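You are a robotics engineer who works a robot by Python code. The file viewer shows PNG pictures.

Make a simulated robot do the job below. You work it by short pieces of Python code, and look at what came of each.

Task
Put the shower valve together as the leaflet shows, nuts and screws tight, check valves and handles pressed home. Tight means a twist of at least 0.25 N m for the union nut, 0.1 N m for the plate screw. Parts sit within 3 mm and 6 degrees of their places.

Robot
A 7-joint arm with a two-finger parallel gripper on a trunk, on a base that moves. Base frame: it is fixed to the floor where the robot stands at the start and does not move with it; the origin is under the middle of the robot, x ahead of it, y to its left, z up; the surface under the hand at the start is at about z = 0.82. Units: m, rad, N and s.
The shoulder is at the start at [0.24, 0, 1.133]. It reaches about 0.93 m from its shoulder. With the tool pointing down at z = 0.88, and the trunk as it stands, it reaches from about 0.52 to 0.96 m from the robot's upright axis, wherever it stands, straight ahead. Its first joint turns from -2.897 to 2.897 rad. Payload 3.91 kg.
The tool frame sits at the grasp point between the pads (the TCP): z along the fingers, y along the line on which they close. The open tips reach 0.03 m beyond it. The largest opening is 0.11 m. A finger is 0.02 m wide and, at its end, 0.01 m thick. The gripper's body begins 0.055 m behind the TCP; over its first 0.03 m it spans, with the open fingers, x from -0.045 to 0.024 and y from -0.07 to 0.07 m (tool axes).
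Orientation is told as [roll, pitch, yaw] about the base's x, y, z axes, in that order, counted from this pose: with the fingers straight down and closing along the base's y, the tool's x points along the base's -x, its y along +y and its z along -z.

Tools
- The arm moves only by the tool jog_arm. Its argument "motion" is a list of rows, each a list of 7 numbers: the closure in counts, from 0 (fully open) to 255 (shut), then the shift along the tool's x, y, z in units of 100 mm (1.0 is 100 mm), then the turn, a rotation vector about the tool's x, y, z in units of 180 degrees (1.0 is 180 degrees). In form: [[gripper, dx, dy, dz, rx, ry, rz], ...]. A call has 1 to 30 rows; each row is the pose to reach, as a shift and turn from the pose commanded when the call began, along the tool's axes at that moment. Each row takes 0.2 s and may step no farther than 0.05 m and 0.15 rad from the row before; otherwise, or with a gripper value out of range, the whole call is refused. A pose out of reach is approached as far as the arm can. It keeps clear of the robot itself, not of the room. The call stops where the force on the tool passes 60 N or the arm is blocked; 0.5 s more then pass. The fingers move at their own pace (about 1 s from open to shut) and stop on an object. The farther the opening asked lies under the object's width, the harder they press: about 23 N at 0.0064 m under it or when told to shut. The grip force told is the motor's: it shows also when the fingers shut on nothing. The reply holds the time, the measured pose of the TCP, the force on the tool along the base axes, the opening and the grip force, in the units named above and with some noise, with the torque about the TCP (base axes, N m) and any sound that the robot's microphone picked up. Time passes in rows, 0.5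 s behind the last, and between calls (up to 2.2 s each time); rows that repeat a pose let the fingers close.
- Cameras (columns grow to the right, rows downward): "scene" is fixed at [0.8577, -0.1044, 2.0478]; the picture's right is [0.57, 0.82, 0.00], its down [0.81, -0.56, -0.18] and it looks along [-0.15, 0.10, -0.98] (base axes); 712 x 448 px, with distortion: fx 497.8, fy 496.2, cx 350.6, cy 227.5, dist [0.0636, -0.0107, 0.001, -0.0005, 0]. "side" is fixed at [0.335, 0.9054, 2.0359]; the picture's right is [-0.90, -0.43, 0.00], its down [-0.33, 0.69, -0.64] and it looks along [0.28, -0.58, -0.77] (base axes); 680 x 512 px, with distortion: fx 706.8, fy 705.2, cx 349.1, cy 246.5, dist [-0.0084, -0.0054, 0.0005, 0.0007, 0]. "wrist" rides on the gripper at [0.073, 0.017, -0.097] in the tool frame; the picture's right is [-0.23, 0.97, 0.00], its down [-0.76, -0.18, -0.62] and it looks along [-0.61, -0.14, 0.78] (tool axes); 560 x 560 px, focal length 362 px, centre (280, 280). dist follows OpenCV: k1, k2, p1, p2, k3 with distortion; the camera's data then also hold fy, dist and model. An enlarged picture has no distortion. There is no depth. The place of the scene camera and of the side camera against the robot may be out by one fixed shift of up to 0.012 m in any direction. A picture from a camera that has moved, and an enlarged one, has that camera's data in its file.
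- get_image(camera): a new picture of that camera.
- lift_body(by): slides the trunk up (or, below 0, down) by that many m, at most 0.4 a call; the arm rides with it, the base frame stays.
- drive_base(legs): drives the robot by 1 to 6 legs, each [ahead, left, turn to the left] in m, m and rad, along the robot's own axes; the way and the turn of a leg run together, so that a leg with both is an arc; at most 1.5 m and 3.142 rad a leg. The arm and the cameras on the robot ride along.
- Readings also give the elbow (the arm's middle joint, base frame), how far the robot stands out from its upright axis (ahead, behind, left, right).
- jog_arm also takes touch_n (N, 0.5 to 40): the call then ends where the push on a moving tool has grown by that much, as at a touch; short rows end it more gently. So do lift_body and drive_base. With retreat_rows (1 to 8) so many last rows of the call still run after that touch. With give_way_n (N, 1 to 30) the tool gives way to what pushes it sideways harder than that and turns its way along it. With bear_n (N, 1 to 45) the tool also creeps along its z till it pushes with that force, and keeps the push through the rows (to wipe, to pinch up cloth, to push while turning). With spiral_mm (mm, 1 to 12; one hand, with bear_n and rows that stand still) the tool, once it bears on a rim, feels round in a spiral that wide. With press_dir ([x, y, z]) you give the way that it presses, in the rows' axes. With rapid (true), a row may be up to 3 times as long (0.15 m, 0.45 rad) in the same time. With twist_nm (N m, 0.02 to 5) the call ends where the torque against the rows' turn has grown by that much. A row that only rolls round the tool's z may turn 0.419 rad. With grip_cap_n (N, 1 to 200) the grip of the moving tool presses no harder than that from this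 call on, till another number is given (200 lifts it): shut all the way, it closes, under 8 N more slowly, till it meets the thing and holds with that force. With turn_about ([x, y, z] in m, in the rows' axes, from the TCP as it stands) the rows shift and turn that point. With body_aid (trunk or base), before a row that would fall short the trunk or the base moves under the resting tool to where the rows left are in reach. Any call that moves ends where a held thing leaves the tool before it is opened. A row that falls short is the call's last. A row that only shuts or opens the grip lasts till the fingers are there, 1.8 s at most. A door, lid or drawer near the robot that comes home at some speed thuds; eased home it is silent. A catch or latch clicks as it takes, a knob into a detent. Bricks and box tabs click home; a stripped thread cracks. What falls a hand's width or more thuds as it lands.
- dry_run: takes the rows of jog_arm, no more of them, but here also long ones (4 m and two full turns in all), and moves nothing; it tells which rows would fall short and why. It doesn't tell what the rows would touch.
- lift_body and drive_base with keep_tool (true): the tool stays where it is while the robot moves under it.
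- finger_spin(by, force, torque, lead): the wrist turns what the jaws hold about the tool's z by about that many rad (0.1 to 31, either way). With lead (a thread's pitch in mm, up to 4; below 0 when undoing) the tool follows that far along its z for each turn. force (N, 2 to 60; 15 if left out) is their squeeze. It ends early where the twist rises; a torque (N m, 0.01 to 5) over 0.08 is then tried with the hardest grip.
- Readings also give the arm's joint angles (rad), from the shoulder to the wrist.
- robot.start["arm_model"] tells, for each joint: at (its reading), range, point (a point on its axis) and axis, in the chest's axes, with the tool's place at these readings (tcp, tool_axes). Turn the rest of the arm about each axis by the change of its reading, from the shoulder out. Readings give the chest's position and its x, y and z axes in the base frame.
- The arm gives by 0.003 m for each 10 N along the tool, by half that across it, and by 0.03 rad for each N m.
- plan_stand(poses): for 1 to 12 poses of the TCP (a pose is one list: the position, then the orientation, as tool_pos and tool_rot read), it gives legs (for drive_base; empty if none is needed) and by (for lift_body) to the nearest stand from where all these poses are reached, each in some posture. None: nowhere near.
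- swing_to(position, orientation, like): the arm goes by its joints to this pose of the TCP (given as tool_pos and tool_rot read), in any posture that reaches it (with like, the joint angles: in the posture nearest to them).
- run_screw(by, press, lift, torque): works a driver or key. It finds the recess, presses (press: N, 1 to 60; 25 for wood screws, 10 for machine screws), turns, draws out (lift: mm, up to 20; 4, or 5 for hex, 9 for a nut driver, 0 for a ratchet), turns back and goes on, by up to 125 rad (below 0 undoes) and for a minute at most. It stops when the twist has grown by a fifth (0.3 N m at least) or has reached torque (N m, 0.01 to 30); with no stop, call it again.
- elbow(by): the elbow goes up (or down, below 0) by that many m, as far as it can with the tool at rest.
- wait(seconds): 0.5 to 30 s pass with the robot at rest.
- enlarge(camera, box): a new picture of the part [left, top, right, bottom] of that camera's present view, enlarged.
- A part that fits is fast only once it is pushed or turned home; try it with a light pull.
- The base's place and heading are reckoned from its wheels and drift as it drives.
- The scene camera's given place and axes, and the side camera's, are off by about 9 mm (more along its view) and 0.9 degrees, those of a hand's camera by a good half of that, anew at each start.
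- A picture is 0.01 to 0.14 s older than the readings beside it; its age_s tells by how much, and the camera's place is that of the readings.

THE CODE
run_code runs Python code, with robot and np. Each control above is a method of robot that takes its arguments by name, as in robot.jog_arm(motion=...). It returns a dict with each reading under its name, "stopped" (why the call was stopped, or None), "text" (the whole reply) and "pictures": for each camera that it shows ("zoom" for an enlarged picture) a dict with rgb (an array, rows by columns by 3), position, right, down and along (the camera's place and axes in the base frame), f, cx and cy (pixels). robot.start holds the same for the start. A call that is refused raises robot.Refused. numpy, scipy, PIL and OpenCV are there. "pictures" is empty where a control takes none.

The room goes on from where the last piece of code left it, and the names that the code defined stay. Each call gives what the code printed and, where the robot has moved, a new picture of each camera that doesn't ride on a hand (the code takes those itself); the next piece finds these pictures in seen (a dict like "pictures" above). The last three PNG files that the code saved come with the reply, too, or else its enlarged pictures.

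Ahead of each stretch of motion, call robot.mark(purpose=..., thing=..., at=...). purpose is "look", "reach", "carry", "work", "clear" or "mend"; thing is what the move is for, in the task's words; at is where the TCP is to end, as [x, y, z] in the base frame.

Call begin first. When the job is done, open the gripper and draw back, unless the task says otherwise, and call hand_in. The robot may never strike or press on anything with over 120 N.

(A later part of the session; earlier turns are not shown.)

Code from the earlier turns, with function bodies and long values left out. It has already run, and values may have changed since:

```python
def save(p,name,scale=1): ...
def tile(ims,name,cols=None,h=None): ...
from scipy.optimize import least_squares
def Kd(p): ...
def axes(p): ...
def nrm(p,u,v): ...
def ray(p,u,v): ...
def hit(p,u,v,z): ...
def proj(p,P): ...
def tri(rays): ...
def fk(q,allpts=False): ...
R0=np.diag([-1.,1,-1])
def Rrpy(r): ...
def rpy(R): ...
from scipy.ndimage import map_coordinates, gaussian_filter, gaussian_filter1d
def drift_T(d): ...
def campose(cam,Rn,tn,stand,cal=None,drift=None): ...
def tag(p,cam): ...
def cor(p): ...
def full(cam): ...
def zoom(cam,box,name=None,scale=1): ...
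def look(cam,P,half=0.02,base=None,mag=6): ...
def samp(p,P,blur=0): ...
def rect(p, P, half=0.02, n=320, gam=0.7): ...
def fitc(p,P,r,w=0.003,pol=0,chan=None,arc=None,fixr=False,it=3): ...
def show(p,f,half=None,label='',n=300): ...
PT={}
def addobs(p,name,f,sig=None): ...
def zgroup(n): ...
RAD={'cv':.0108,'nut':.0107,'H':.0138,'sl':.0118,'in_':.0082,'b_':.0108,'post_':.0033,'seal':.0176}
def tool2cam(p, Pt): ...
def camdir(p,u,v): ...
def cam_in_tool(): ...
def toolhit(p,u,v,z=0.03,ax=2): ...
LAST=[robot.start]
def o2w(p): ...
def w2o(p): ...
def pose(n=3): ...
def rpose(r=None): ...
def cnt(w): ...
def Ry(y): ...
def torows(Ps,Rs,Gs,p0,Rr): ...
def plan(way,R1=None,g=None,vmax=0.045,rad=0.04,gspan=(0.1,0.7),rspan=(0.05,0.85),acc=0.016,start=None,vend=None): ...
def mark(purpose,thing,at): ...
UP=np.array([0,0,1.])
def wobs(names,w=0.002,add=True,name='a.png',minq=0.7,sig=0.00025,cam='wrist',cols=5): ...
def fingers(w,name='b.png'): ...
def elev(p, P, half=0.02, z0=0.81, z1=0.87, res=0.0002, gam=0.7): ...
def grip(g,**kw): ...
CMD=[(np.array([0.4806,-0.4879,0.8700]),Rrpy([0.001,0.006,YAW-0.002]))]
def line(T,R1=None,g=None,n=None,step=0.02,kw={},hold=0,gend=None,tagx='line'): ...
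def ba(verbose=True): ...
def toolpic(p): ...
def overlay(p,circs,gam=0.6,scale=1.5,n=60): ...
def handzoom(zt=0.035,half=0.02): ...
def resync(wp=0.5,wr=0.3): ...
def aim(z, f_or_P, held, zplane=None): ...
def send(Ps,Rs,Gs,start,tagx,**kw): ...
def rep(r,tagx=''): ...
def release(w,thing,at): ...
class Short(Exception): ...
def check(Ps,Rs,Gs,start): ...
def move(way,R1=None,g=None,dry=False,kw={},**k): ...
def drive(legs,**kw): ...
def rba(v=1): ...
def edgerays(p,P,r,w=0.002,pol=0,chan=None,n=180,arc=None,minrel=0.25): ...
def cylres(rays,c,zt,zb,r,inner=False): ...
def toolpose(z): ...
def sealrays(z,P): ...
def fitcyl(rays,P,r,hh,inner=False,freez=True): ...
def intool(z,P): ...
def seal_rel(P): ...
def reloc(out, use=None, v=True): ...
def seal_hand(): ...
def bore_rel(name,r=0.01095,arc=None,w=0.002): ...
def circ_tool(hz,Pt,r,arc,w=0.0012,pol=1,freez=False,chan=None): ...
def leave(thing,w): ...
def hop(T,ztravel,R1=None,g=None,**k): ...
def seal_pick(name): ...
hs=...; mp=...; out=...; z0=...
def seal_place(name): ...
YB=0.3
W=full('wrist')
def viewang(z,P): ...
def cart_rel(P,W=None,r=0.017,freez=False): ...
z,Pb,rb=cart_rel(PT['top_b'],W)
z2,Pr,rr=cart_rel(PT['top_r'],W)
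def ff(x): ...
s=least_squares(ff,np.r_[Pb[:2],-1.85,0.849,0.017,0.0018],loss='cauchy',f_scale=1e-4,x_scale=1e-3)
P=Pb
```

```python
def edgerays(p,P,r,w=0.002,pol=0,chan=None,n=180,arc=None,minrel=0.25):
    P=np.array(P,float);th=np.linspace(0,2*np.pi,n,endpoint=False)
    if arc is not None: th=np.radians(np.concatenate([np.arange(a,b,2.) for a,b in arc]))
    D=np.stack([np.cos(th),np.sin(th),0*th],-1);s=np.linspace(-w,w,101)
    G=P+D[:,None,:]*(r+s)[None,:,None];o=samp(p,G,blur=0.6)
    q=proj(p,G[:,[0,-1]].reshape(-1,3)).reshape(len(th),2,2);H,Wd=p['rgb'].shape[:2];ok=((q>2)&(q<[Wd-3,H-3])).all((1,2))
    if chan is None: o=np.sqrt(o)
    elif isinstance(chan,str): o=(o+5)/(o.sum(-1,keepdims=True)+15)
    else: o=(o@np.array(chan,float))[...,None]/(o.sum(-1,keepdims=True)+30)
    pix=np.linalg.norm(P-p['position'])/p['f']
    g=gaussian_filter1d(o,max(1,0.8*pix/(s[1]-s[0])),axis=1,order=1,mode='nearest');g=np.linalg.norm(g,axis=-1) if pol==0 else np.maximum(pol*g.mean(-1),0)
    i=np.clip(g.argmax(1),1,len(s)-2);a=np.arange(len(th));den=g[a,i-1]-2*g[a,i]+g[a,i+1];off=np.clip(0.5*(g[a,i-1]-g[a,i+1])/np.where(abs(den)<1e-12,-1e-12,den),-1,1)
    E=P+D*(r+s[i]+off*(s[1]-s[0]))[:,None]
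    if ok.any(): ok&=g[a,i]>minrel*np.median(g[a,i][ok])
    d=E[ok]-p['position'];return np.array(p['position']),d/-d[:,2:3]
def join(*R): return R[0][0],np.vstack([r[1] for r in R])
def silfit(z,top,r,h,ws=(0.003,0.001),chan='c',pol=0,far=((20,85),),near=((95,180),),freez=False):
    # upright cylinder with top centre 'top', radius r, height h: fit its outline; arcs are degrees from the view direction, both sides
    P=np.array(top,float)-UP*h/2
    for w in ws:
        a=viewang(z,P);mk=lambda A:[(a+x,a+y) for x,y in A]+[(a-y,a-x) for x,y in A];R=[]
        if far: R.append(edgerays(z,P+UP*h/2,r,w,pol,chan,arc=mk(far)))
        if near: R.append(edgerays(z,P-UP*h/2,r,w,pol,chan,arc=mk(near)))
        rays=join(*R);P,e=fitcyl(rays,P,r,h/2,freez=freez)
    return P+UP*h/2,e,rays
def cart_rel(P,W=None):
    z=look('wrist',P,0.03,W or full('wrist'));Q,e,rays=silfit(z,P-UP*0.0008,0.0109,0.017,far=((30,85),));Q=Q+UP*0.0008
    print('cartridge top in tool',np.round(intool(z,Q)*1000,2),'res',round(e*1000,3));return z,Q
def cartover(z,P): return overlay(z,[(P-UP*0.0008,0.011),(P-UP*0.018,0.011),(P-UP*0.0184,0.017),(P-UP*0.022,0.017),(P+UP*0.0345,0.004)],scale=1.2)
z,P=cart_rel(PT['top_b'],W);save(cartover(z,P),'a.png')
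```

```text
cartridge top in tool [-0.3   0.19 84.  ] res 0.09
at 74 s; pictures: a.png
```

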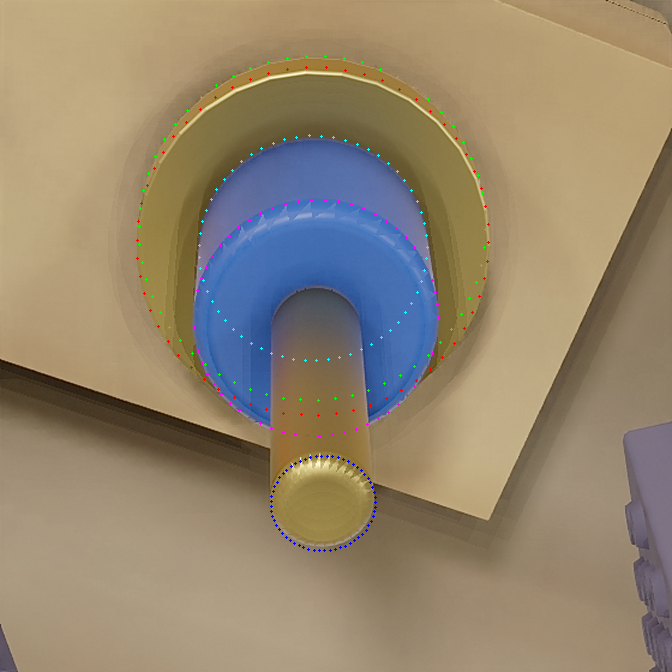

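```python
d=aim(z,P,[0,0,0.0152]);print(d)
line(CMD[0][0]+d,step=0.014,hold=1,gend=255)
mark('carry','blue cartridge',PT['b_blue']+UP*0.04)
p=CMD[0][0];T=PT['b_blue']+UP*0.11
move([np.r_[p[:2],1.015],np.r_[T[:2],1.015],T],Ry(YB),rad=0.05,acc=0.012)
W,out=wobs(['b_blue','b_mid','post_blue','b_red'],w=0.002,add=False);save(W,'b.png')
z0,mp=reloc(out)
hz=handzoom(0.03,0.03);P=np.array([0,0,-0.0152]);save(cartover(hz,P),'c.png')
```

```text
[ 0.0003  0.0002 -0.0688]
line t 76.1 pos [1.0172 0.5235 0.8834] rpy [-0.005 -0.     0.298] F [-0.2, -0.3, 0.5] T [-0.02, -0.01, 0.0] w 0.0207 fg 22.8
    ['mean force: [0.15, -0.05, 0.15]']
move t 80.6 pos [0.7008 0.0423 0.9951] rpy [-0.005 -0.     0.298] F [-0.5, 0.5, -1.0] T [0.01, 0.01, 0.01] w 0.0207 fg 23.7
b_blue d mm [-0.67 -0.9 ] dia 21.96 q 1.0
b_mid d mm [-0.47 -0.54] dia 21.97 q 0.91
post_blue d mm [-0.99 -0.79] dia 7.02 q 0.92
b_red d mm [-0.3  -0.21] dia 21.96 q 1.0
reloc ['b_blue', 'b_mid', 'post_blue', 'b_red'] [-0.94 -0.91  0.9  -1.13] max res 0.7
at 81 s; pictures: scene, side, a.png, b.png, c.png
```

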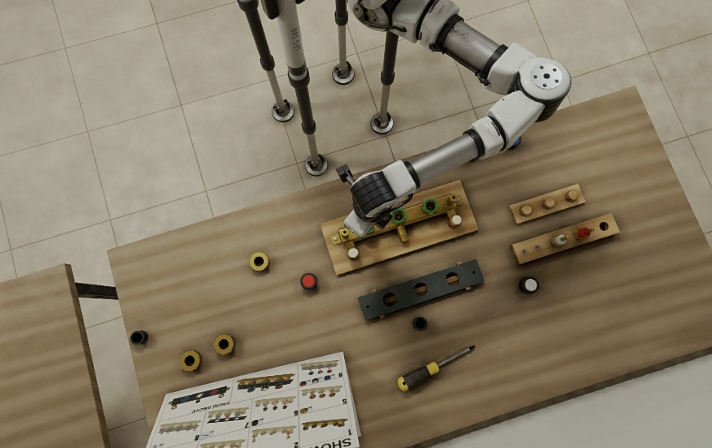

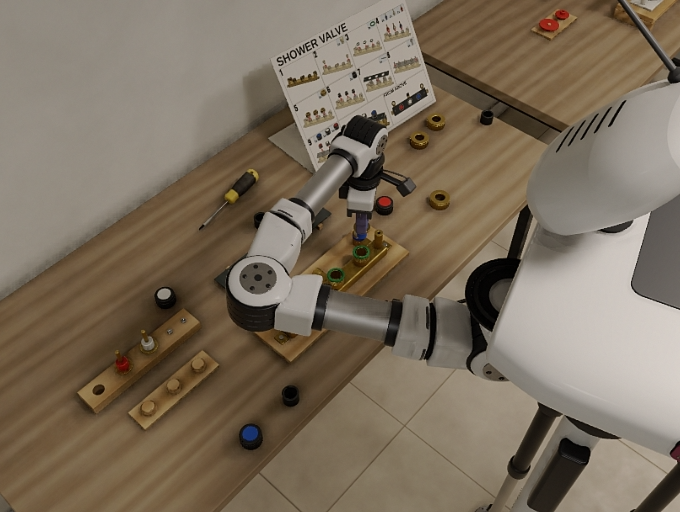

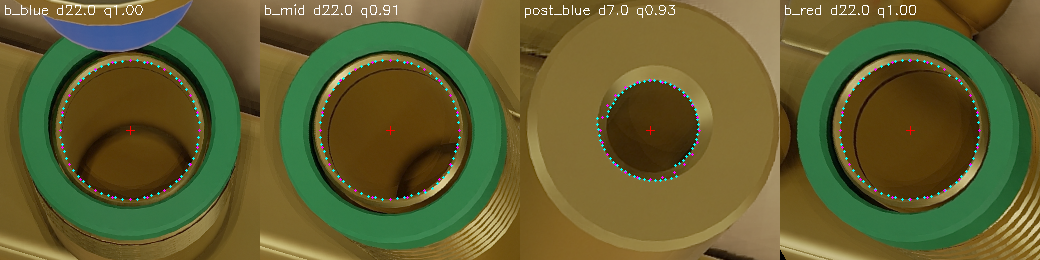

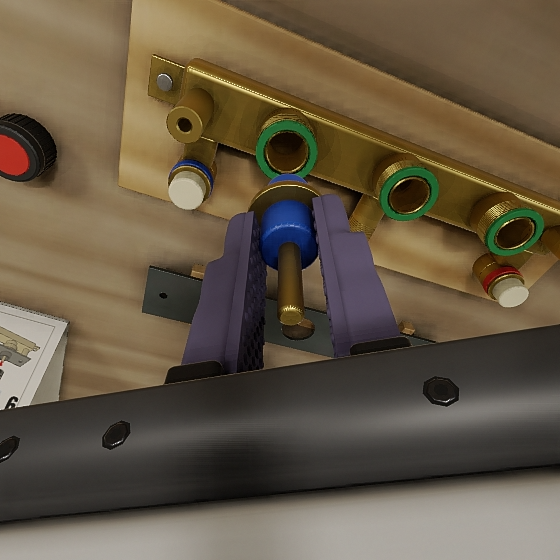

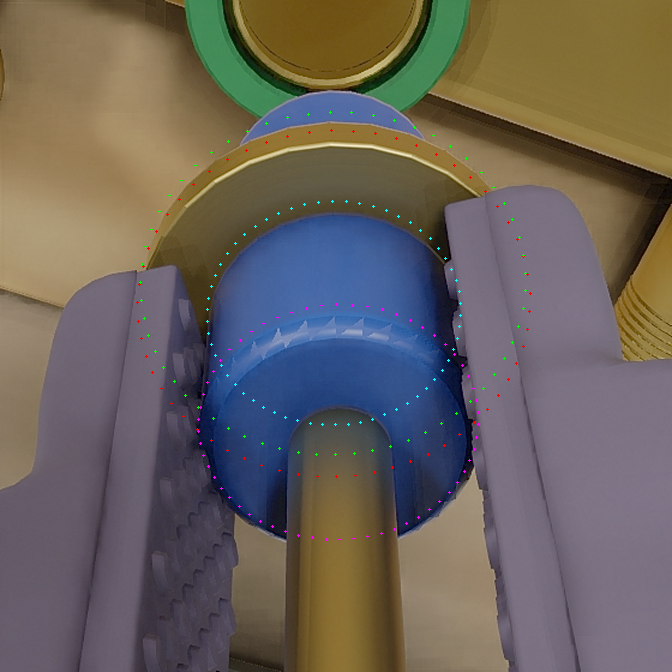

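```python
def cart_hand(show_=True):
    W=full('wrist');hz=toolpic(zoom('wrist',[205,162,375,332]))
    P=np.array([0.0003,0,-0.0148])
    for w in (0.002,0.0008):
        a=viewang(hz,P)
        R1=edgerays(hz,P-UP*0.018,0.011,w,0,'c',arc=[(a+130,a+230)])          # body meets flange
        R2=edgerays(hz,P-UP*0.0008,0.011,w,0,None,arc=[(a+32,a+60),(a-60,a-32)]) # body's top rim, far side
        R3=edgerays(hz,P-UP*0.0217,0.017,w,0,'c',arc=[(a+155,a+205)])          # flange's lower rim against the lower body
        R4=edgerays(hz,P+UP*0.0340,0.004,w,0,None,arc=[(a-100,a+100)])          # stem's tip
        R5=edgerays(hz,P+UP*0.02,0.004,w,0,None,arc=[(a+85,a+95),(a-95,a-85)])
        def f(x): return np.r_[cylres(R1,x,x[2]-.0008,x[2]-.018,.0109),cylres(R2,x,x[2]-.0008,x[2]-.018,.0109),cylres(R3,x,x[2]-.0184,x[2]-.0217,.0169),cylres(R4,x,x[2]+.034,x[2],.004)]
        s=least_squares(f,P,loss='cauchy',f_scale=1.5e-4,x_scale=1e-3);P=s.x
    n=np.cumsum([0]+[len(r[1]) for r in (R1,R2,R3,R4)]);print('cartridge top in hand',np.round(R0@P*1000,2),[round(np.median(s.fun[n[i]:n[i+1]])*1000,2) for i in range(4)])
    if show_: save(overlay(hz,[(P-UP*0.0008,0.011),(P-UP*0.018,0.011),(P-UP*0.0184,0.017),(P-UP*0.0217,0.017),(P+UP*0.034,0.004),(P-UP*0.045,0.0105)],scale=1.6),'c.png')
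    return R0@P
hc=cart_hand()
zs=look('side',rpose()[0]-UP*0.04,0.04);save(elev(zs,rpose()[0],half=0.03,z0=0.90,z1=1.0,res=0.00015),'b.png')
```

```text
cartridge top in hand [-0.44 -0.3  14.54] [np.float64(-0.14), np.float64(0.01), np.float64(0.16), np.float64(-0.01)]
at 81 s; pictures: c.png, b.png
```

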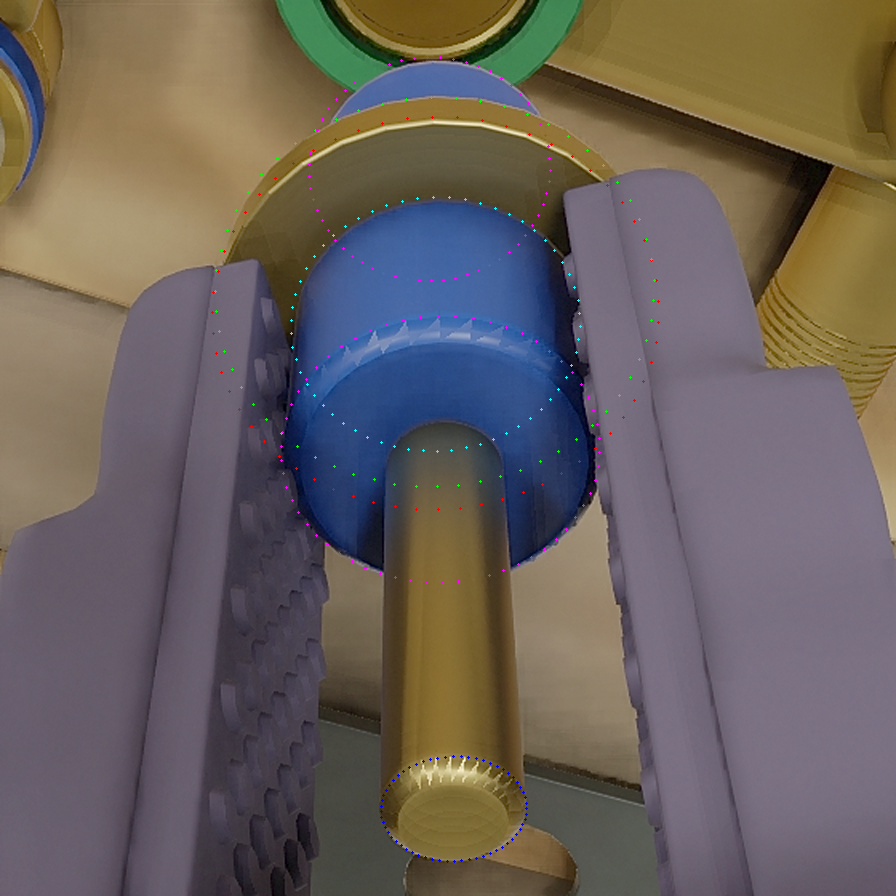

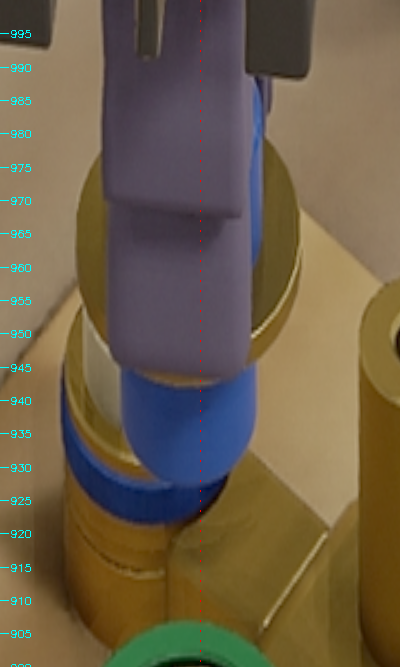

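```python
def cart_place(name,hc):
    d=aim(z0,mp(PT[name]),[hc[0],0.0001,hc[2]+0.042]);print(d);T=CMD[0][0]+d
    line(T+UP*0.003,step=0.014)
    r=line(T-UP*0.025,step=0.004,kw=dict(touch_n=5))
    print('sunk mm',round((T[2]-CMD[0][0][2])*1000,1));save(handzoom(0.03,0.03),'a.png')
for k in ('b_blue','b_mid','b_red'): addobs(out[k][0],k,out[k][1],0.0002)
cart_place('b_blue',hc)
```

```text
[-0.0017  0.0004 -0.0535]
line t 81.9 pos [0.6992 0.0426 0.9434] rpy [-0.005 -0.     0.298] F [0.5, 0.2, -0.3] T [-0.05, -0.01, 0.02] w 0.0207 fg 23.0
line t 84.2 pos [0.7005 0.043  0.921 ] rpy [-0.005 -0.     0.298] F [0.1, -0.6, 0.6] T [-0.04, -0.01, 0.04] w 0.0207 fg 22.9
    ["stopped in row 8: the force on the tool changed by as much as was asked; the commanded pose now lies on the row's line, as far along as the tool got"]
sunk mm 21.1
at 84 s; pictures: scene, side, a.png
```

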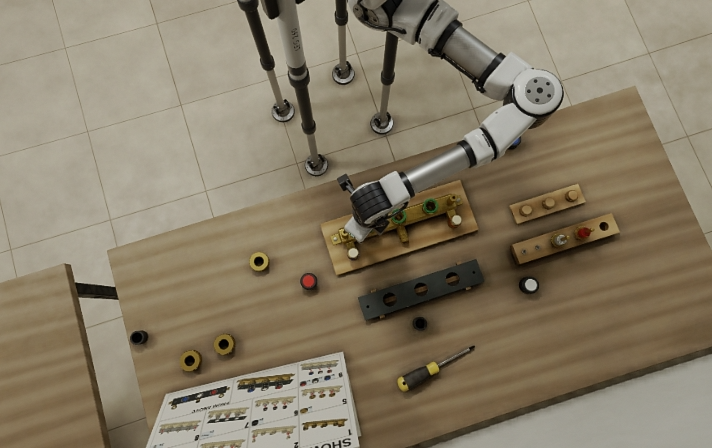

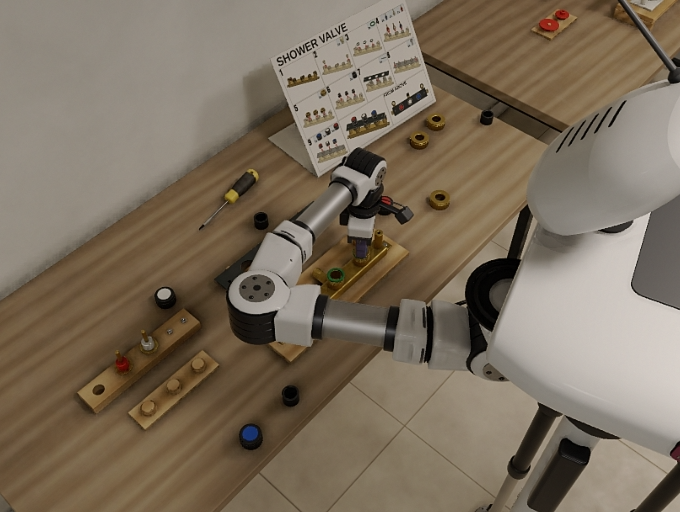

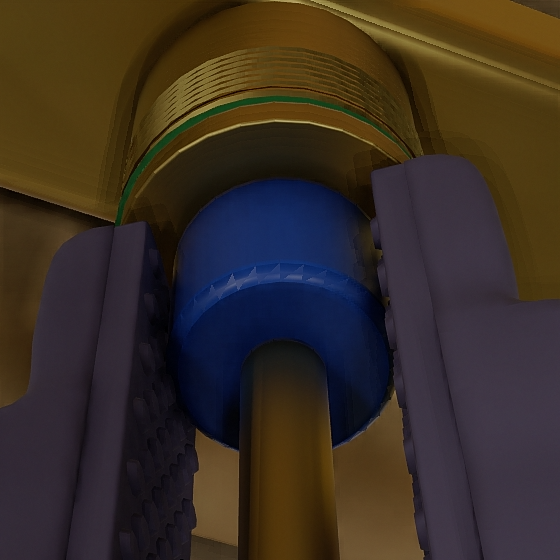

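```python
leave('blue cartridge',0.042)
mark('reach','white cartridge',PT['top_w']+UP*0.015)
hop(PT['top_w']+UP*0.085,1.015,Ry(YB),rad=0.04)
z,P=cart_rel(PT['top_w']);save(cartover(z,P),'a.png')
zs=look('side',PT['b_blue']+UP*0.02,0.04);zc=look('scene',PT['b_blue']+UP*0.02,0.04)
tile([elev(zs,PT['b_blue'],half=0.026,z0=0.84,z1=0.96,res=0.00015),elev(look('side',PT['b_mid'],0.04),PT['b_mid'],half=0.026,z0=0.84,z1=0.96,res=0.00015),rect(zc,PT['b_blue']+UP*0.004,0.03,800)],'b.png')
```

```text
grip t 84.9 pos [0.7004 0.043  0.921 ] rpy [-0.005  0.     0.296] F [0.1, 0.6, -0.3] T [0.0, 0.0, -0.02] w 0.0417 fg 0.0
    ['mean force: [0.35, 0.22, -0.36]']
move t 88.8 pos [0.9835 0.408  0.9541] rpy [-0.005 -0.     0.298] F [-1.1, 0.8, -0.4] T [0.0, -0.01, 0.01] w 0.0417 fg 0.0
cartridge top in tool [-0.17 -0.28 83.71] res 0.113
at 89 s; pictures: scene, side, a.png, b.png
```

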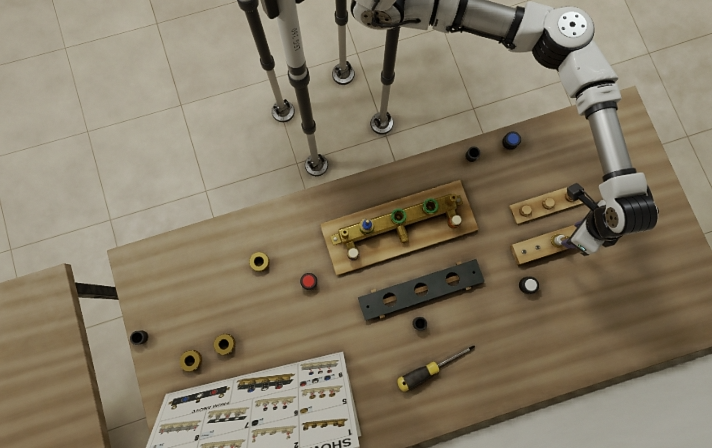

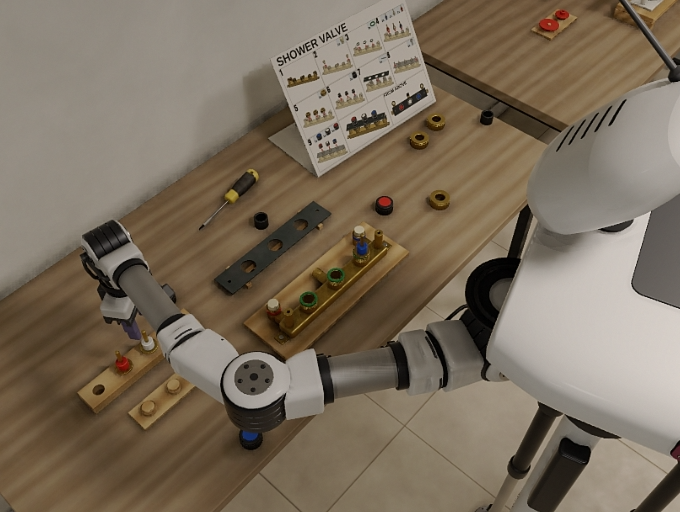

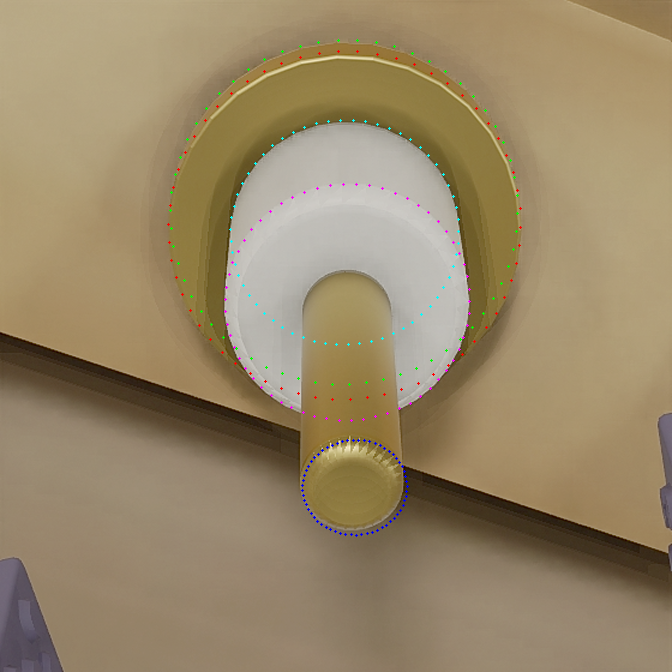

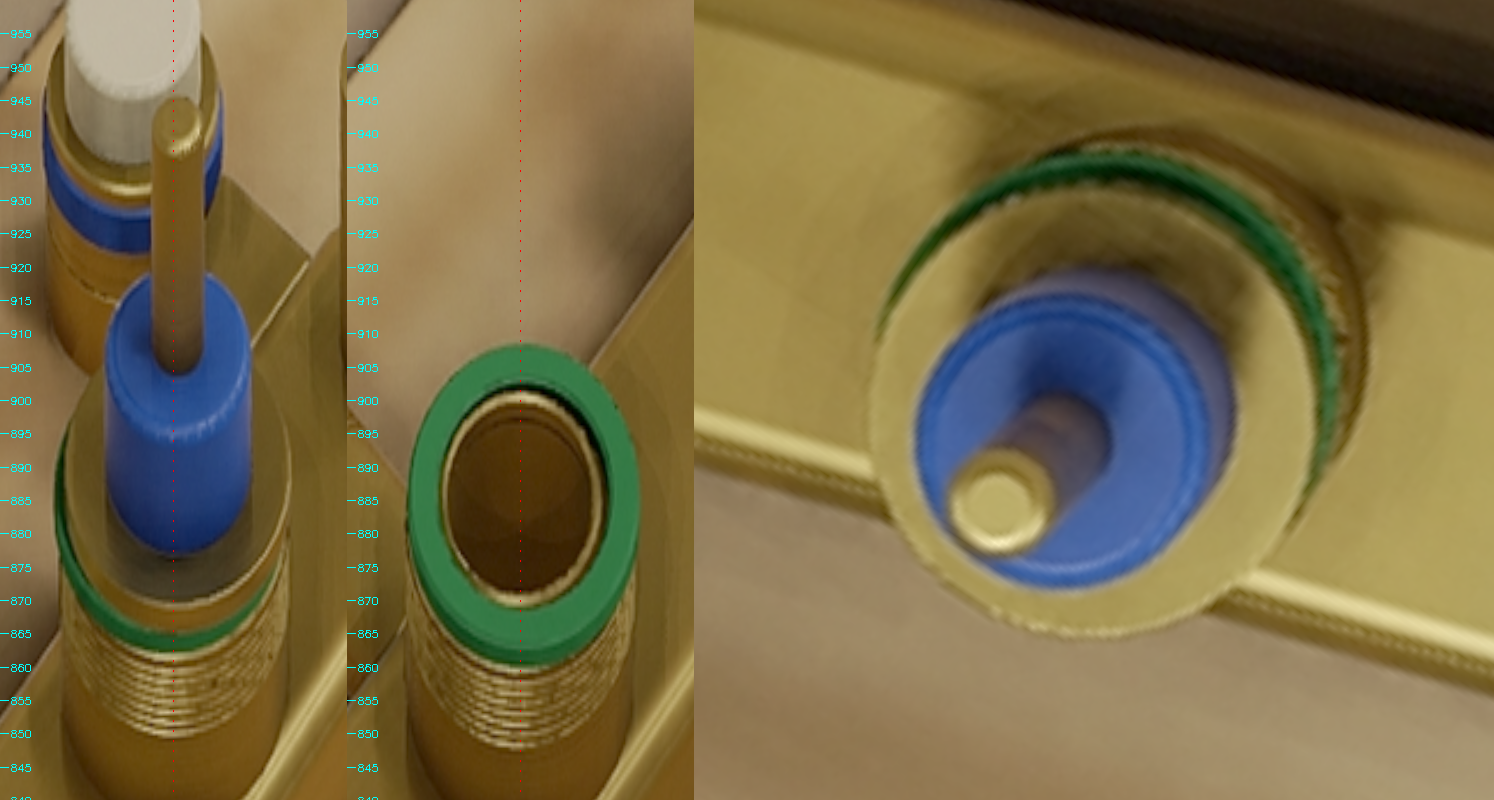

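```python
def cart_carry(name,thing,boss,marks,ztr=1.025):
    global z0,mp,out,hc
    d=aim(z,P,[0,0,0.0152]);print(d)
    line(CMD[0][0]+d,step=0.014,hold=1,gend=255)
    mark('carry',thing,PT[boss]+UP*0.037)
    p=CMD[0][0];T=PT[boss]+UP*0.11
    move([np.r_[p[:2],ztr],np.r_[T[:2],ztr],T],Ry(YB),rad=0.05,acc=0.012)
    W,out=wobs(marks,w=0.002,add=False);save(W,'b.png')
    z0,mp=reloc(out);hc=cart_hand()
cart_carry('top_w','white cartridge','b_mid',['b_mid','b_red','post_red','post_blue'],1.015)
```

```text
[ 0.0002 -0.0001 -0.0685]
line t 91.1 pos [0.9856 0.4079 0.8845] rpy [-0.005 -0.     0.298] F [0.7, 0.5, 0.4] T [0.03, -0.01, 0.03] w 0.0205 fg 22.6
    ['mean force: [-0.22, -0.06, -0.02]']
move t 95.0 pos [0.7237 0.1202 0.996 ] rpy [-0.005 -0.     0.298] F [0.6, -0.6, -0.7] T [-0.01, 0.0, 0.0] w 0.0205 fg 23.0
b_mid d mm [-0.28  0.77] dia 21.85 q 0.93
b_red d mm [-0.28  0.83] dia 21.89 q 0.9
post_red d mm [-0.15  0.98] dia 6.51 q 1.0
post_blue d mm [-0.36  1.  ] dia 6.74 q 0.98
reloc ['b_mid', 'b_red', 'post_red', 'post_blue'] [-0.26  0.9   0.01 -0.61] max res 1.0
cartridge top in hand [ 0.42 -0.01 15.73] [np.float64(-0.01), np.float64(-0.16), np.float64(0.0), np.float64(-0.0)]
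at 95 s; pictures: scene, side, a.png, b.png, c.png
```

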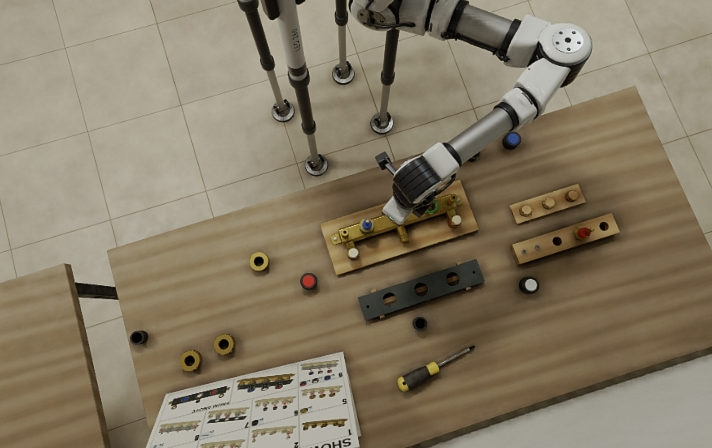

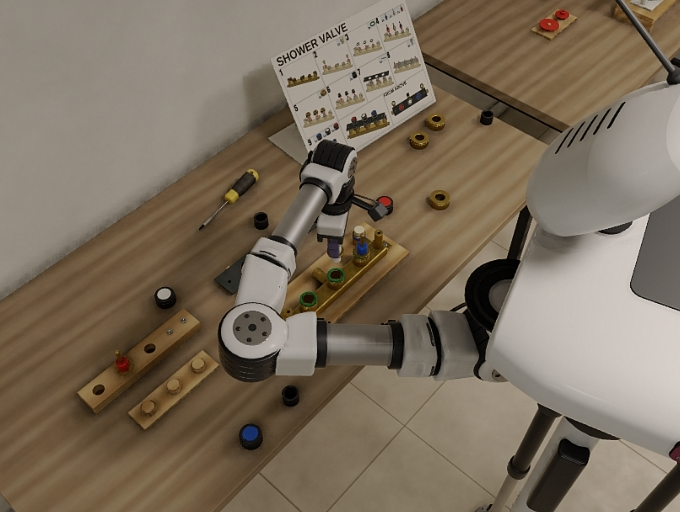

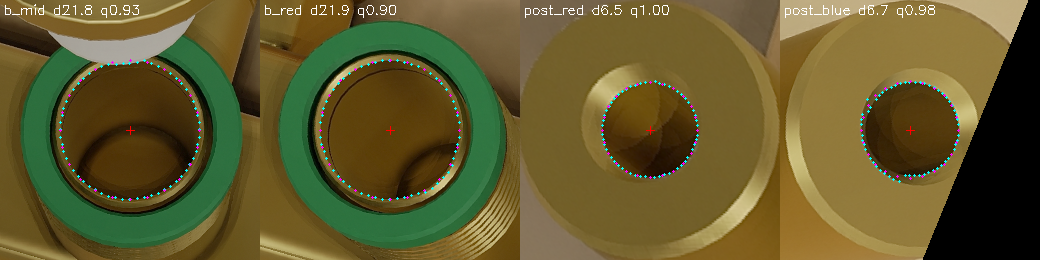

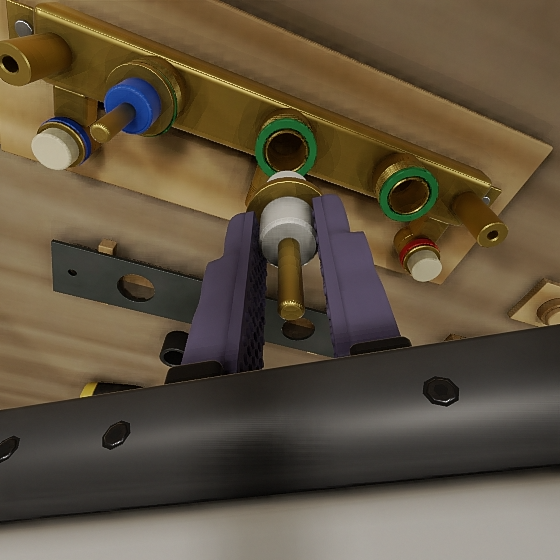

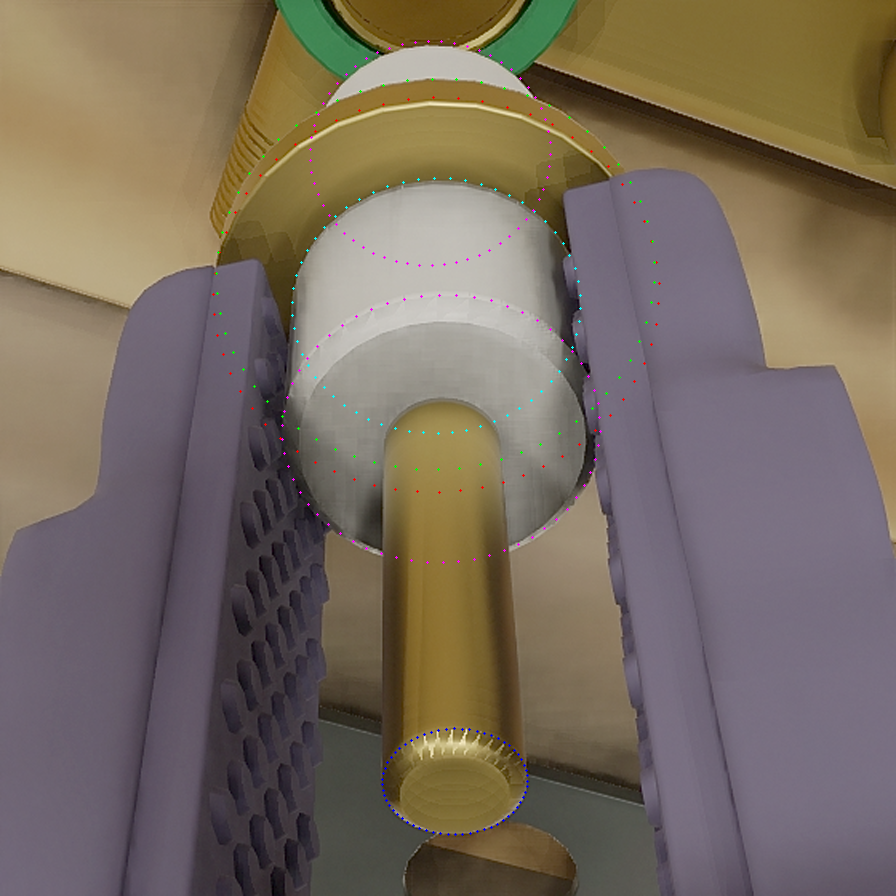

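```python
for k in ('b_mid','b_red','post_red'): addobs(out[k][0],k,out[k][1],0.0002)
cart_place('b_mid',hc+[0.0003,0,0])
```

```text
[-0.0002  0.0007 -0.0524]
line t 96.1 pos [0.7238 0.1193 0.9448] rpy [-0.005  0.     0.296] F [0.6, 0.3, 0.2] T [-0.05, -0.02, -0.02] w 0.0205 fg 23.5
line t 98.4 pos [0.723  0.1201 0.924 ] rpy [-0.006 -0.002  0.296] F [0.2, -0.1, 0.9] T [-0.02, -0.02, -0.01] w 0.0205 fg 23.8
    ["stopped in row 8: the force on the tool changed by as much as was asked; the commanded pose now lies on the row's line, as far along as the tool got"]
sunk mm 19.2
at 98 s; pictures: scene, side, a.png
```

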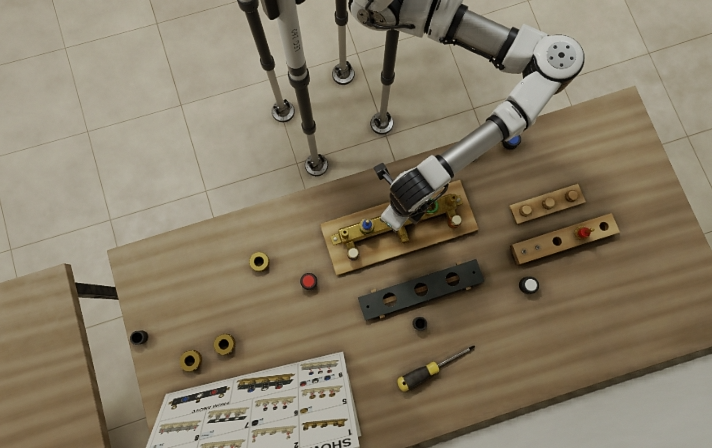

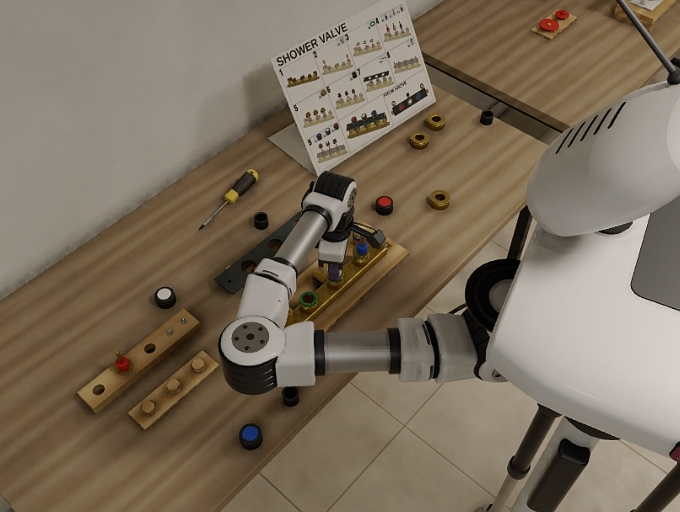

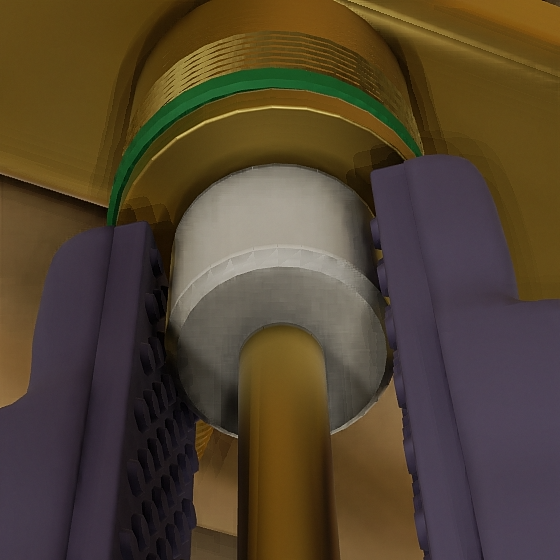

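```python
leave('white cartridge',0.042)
mark('reach','red cartridge',PT['top_r']+UP*0.015)
hop(PT['top_r']+UP*0.085,1.015,Ry(YB),rad=0.04)
z,P=cart_rel(PT['top_r']);t=intool(z,P)
if np.linalg.norm(t[:2])<0.003:
    cart_carry('top_r','red cartridge','b_red',['b_red','post_red'],1.015)
```

```text
grip t 99.2 pos [0.723  0.1202 0.9239] rpy [-0.005 -0.     0.298] F [-0.3, 0.0, -0.1] T [0.02, -0.01, -0.02] w 0.0415 fg 0.2
    ['mean force: [0.04, -0.37, 0.21]']
move t 103.3 pos [0.9997 0.4662 0.9516] rpy [-0.005 -0.     0.298] F [-0.3, -0.8, 0.3] T [-0.03, -0.02, 0.01] w 0.0415 fg 0.0
cartridge top in tool [-0.99  0.08 82.9 ] res 0.097
[ 0.0011  0.0002 -0.0677]
line t 105.3 pos [1.0016 0.4678 0.8829] rpy [-0.005 -0.002  0.296] F [0.8, 0.3, -0.2] T [0.06, 0.0, 0.01] w 0.0208 fg 22.7
    ['mean force: [-0.08, 0.09, -0.11]']
move t 108.9 pos [0.7458 0.1964 0.9933] rpy [-0.005 -0.002  0.296] F [0.2, 0.7, 0.1] T [0.01, -0.02, 0.05] w 0.0208 fg 23.0
b_red d mm [-1.13 -0.05] dia 21.88 q 0.95
post_red d mm [-1.03  0.01] dia 6.53 q 1.0
reloc ['b_red', 'post_red'] [-1.18 -0.07  0.24 -0.79] max res 0.1
cartridge top in hand [-0.34  0.03 15.29] [np.float64(-0.05), np.float64(-0.11), np.float64(0.48), np.float64(0.0)]
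at 109 s; pictures: scene, side, a.png, b.png, c.png
```

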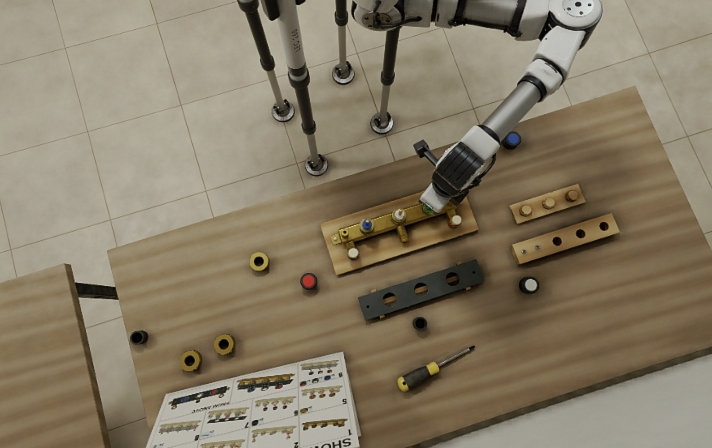

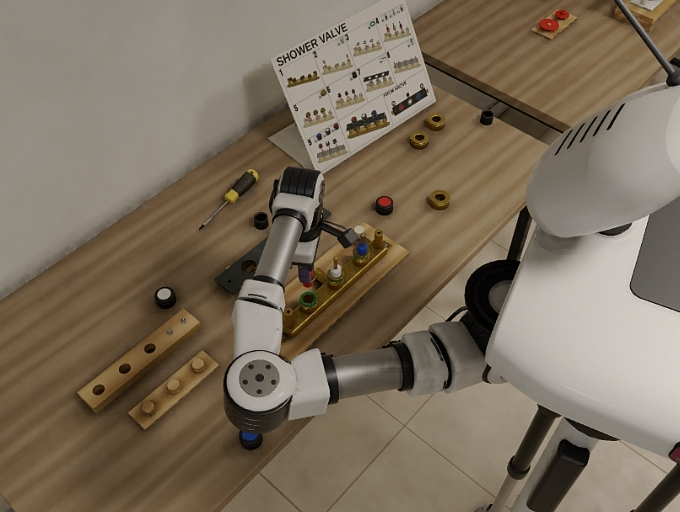

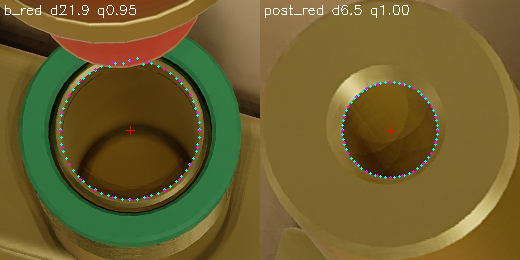

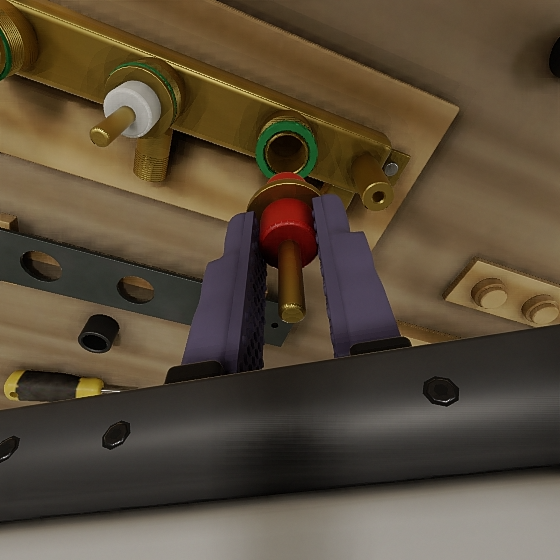

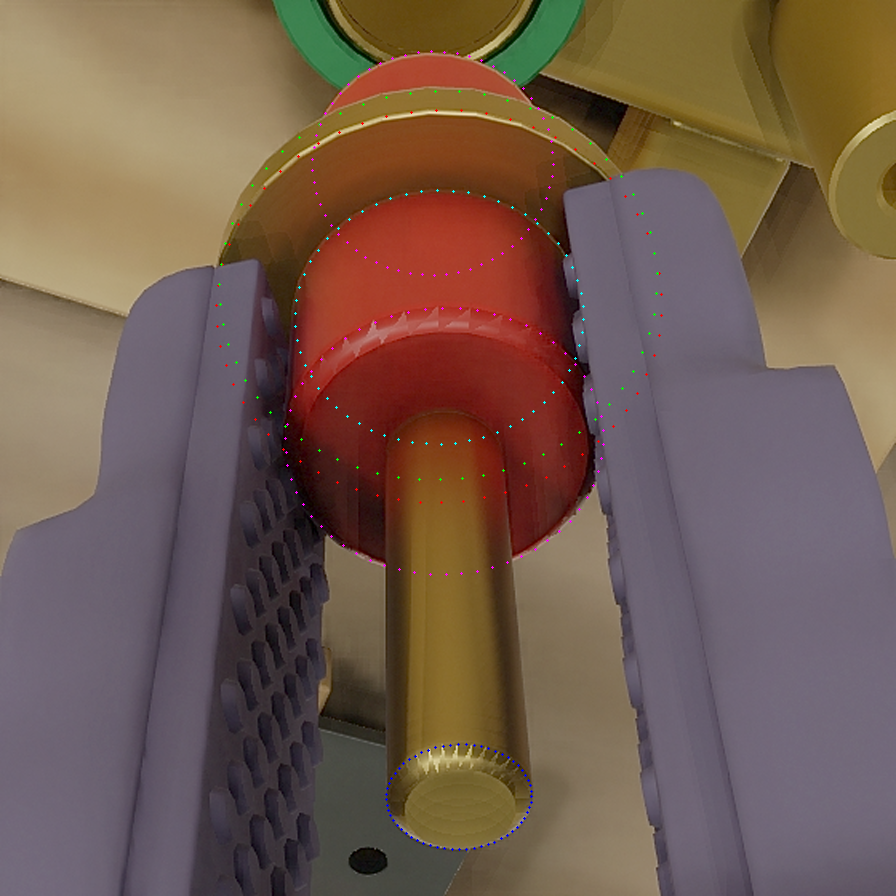

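```python
for k in ('b_red','post_red'): addobs(out[k][0],k,out[k][1],0.0002)
cart_place('b_red',hc+[0.0003,0,0])
```

```text
[-0.0004  0.0004 -0.051 ]
line t 110.0 pos [0.7448 0.1981 0.9447] rpy [-0.005  0.     0.296] F [0.1, -0.1, -1.1] T [-0.02, 0.01, 0.0] w 0.0208 fg 22.9
line t 112.3 pos [0.7454 0.1963 0.9209] rpy [-0.006 -0.002  0.296] F [0.1, 0.4, 0.2] T [0.02, -0.01, -0.02] w 0.0208 fg 22.7
    ["stopped in row 8: the force on the tool changed by as much as was asked; the commanded pose now lies on the row's line, as far along as the tool got"]
sunk mm 23.6
at 112 s; pictures: scene, side, a.png
```

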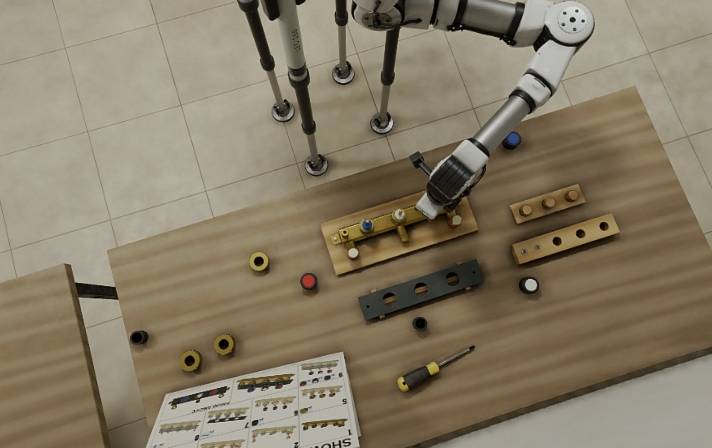

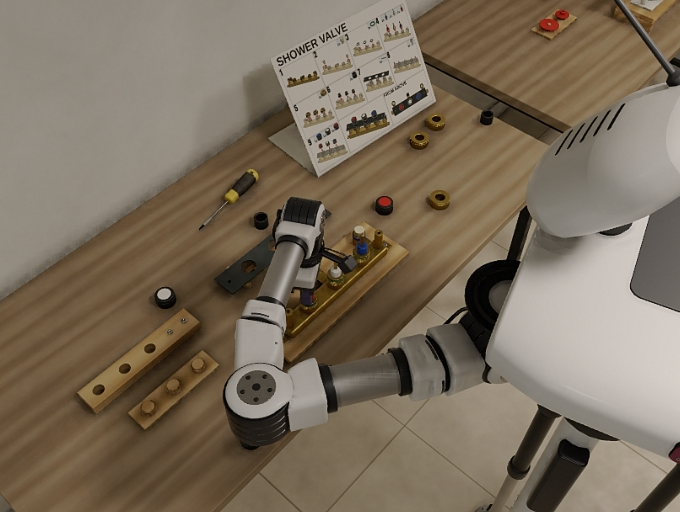

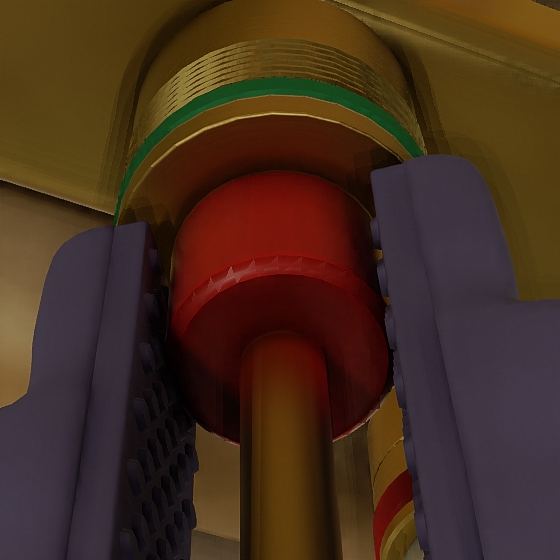

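```python
leave('red cartridge',0.05)
p=CMD[0][0];move([np.r_[p[:2],1.01]],g=cnt(0.066),gspan=(0.5,1))
rba(1)
Zs=zoom('scene',[140,340,370,448]);Zd=zoom('side',[265,0,435,180])
for a,b in (((628,124),(253,505)),((678,415),(113,165))):
    print('leaflet corner',tri([ray(Zs,*a),ray(Zd,*b)]))
print(hit(Zs,80,252,0.822))
mark('reach','union nut',PT['nut3']+UP*0.016)
drive([[0.0,-0.22,0]])
RAD['stem']=0.004
W,out=wobs(['post_blue','redH','post_red'],w=0.004,add=False);save(W,'b.png')
```

```text
grip t 113.0 pos [0.7453 0.1964 0.9209] rpy [-0.006 -0.002  0.296] F [0.1, 0.7, 0.8] T [0.03, -0.01, -0.04] w 0.0496 fg 0.0
    ['mean force: [0.09, 0.02, 0.12]']
move t 114.7 pos [0.7463 0.1972 1.0102] rpy [-0.006  0.     0.296] F [0.9, 0.1, 0.0] T [0.0, -0.02, 0.02] w 0.066 fg 0.1
scene [ -6.9   0.2 -13.1  -6.3  -3.3   2.5] sd [2.  1.3 0.8 1.6 2.4 0.8] rms mm 0.12
side [-3.7  6.  -1.6  8.8 -1.4 10.7] sd [1.1 1.  0.9 1.5 1.8 1.3] rms mm 0.12
wrist [-3.1 -0.5  6.7 -3.5  1.1  3.3] sd [2.1 1.5 1.  0.3 0.3 0.4] rms mm 0.15
drift 1 [ 1.1  4.1 -0.3 -2.3] [0.4 0.4 0.4 1.3]
big [] shot dev [1.3 1.  1.  0.6 0.7 0.8]
leaflet corner (array([ 0.9115, -0.1675,  0.8253]), [np.float64(0.0014328162455354136), np.float64(0.001432816245535516)])
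leaflet corner (array([ 1.0517, -0.2212,  1.0885]), [np.float64(0.00017779627301286666), np.float64(0.00017779627301282874)])
[ 0.7604 -0.5602  0.822 ]
drive t 116.9 pos [ 0.7449 -0.0178  1.0116] rpy [-0.003 -0.001  0.3  ] F [0.0, -0.2, 0.3] T [0.0, 0.01, 0.03] w 0.066 fg 0.0
[0.1254, 0.0756, -0.005] [-0.852, 1.691, 1.419, 2.169, 1.386, 1.621, 1.506] [0.6238, 0.3196, 1.1883] [0.264, 0.0736, 1.1406]
post_blue d mm [-0.33  5.13] dia 16.79 q 0.85
redH d mm [-0.47  5.05] dia 27.12 q 0.86
at 117 s; pictures: scene, side, a.png, b.png
```

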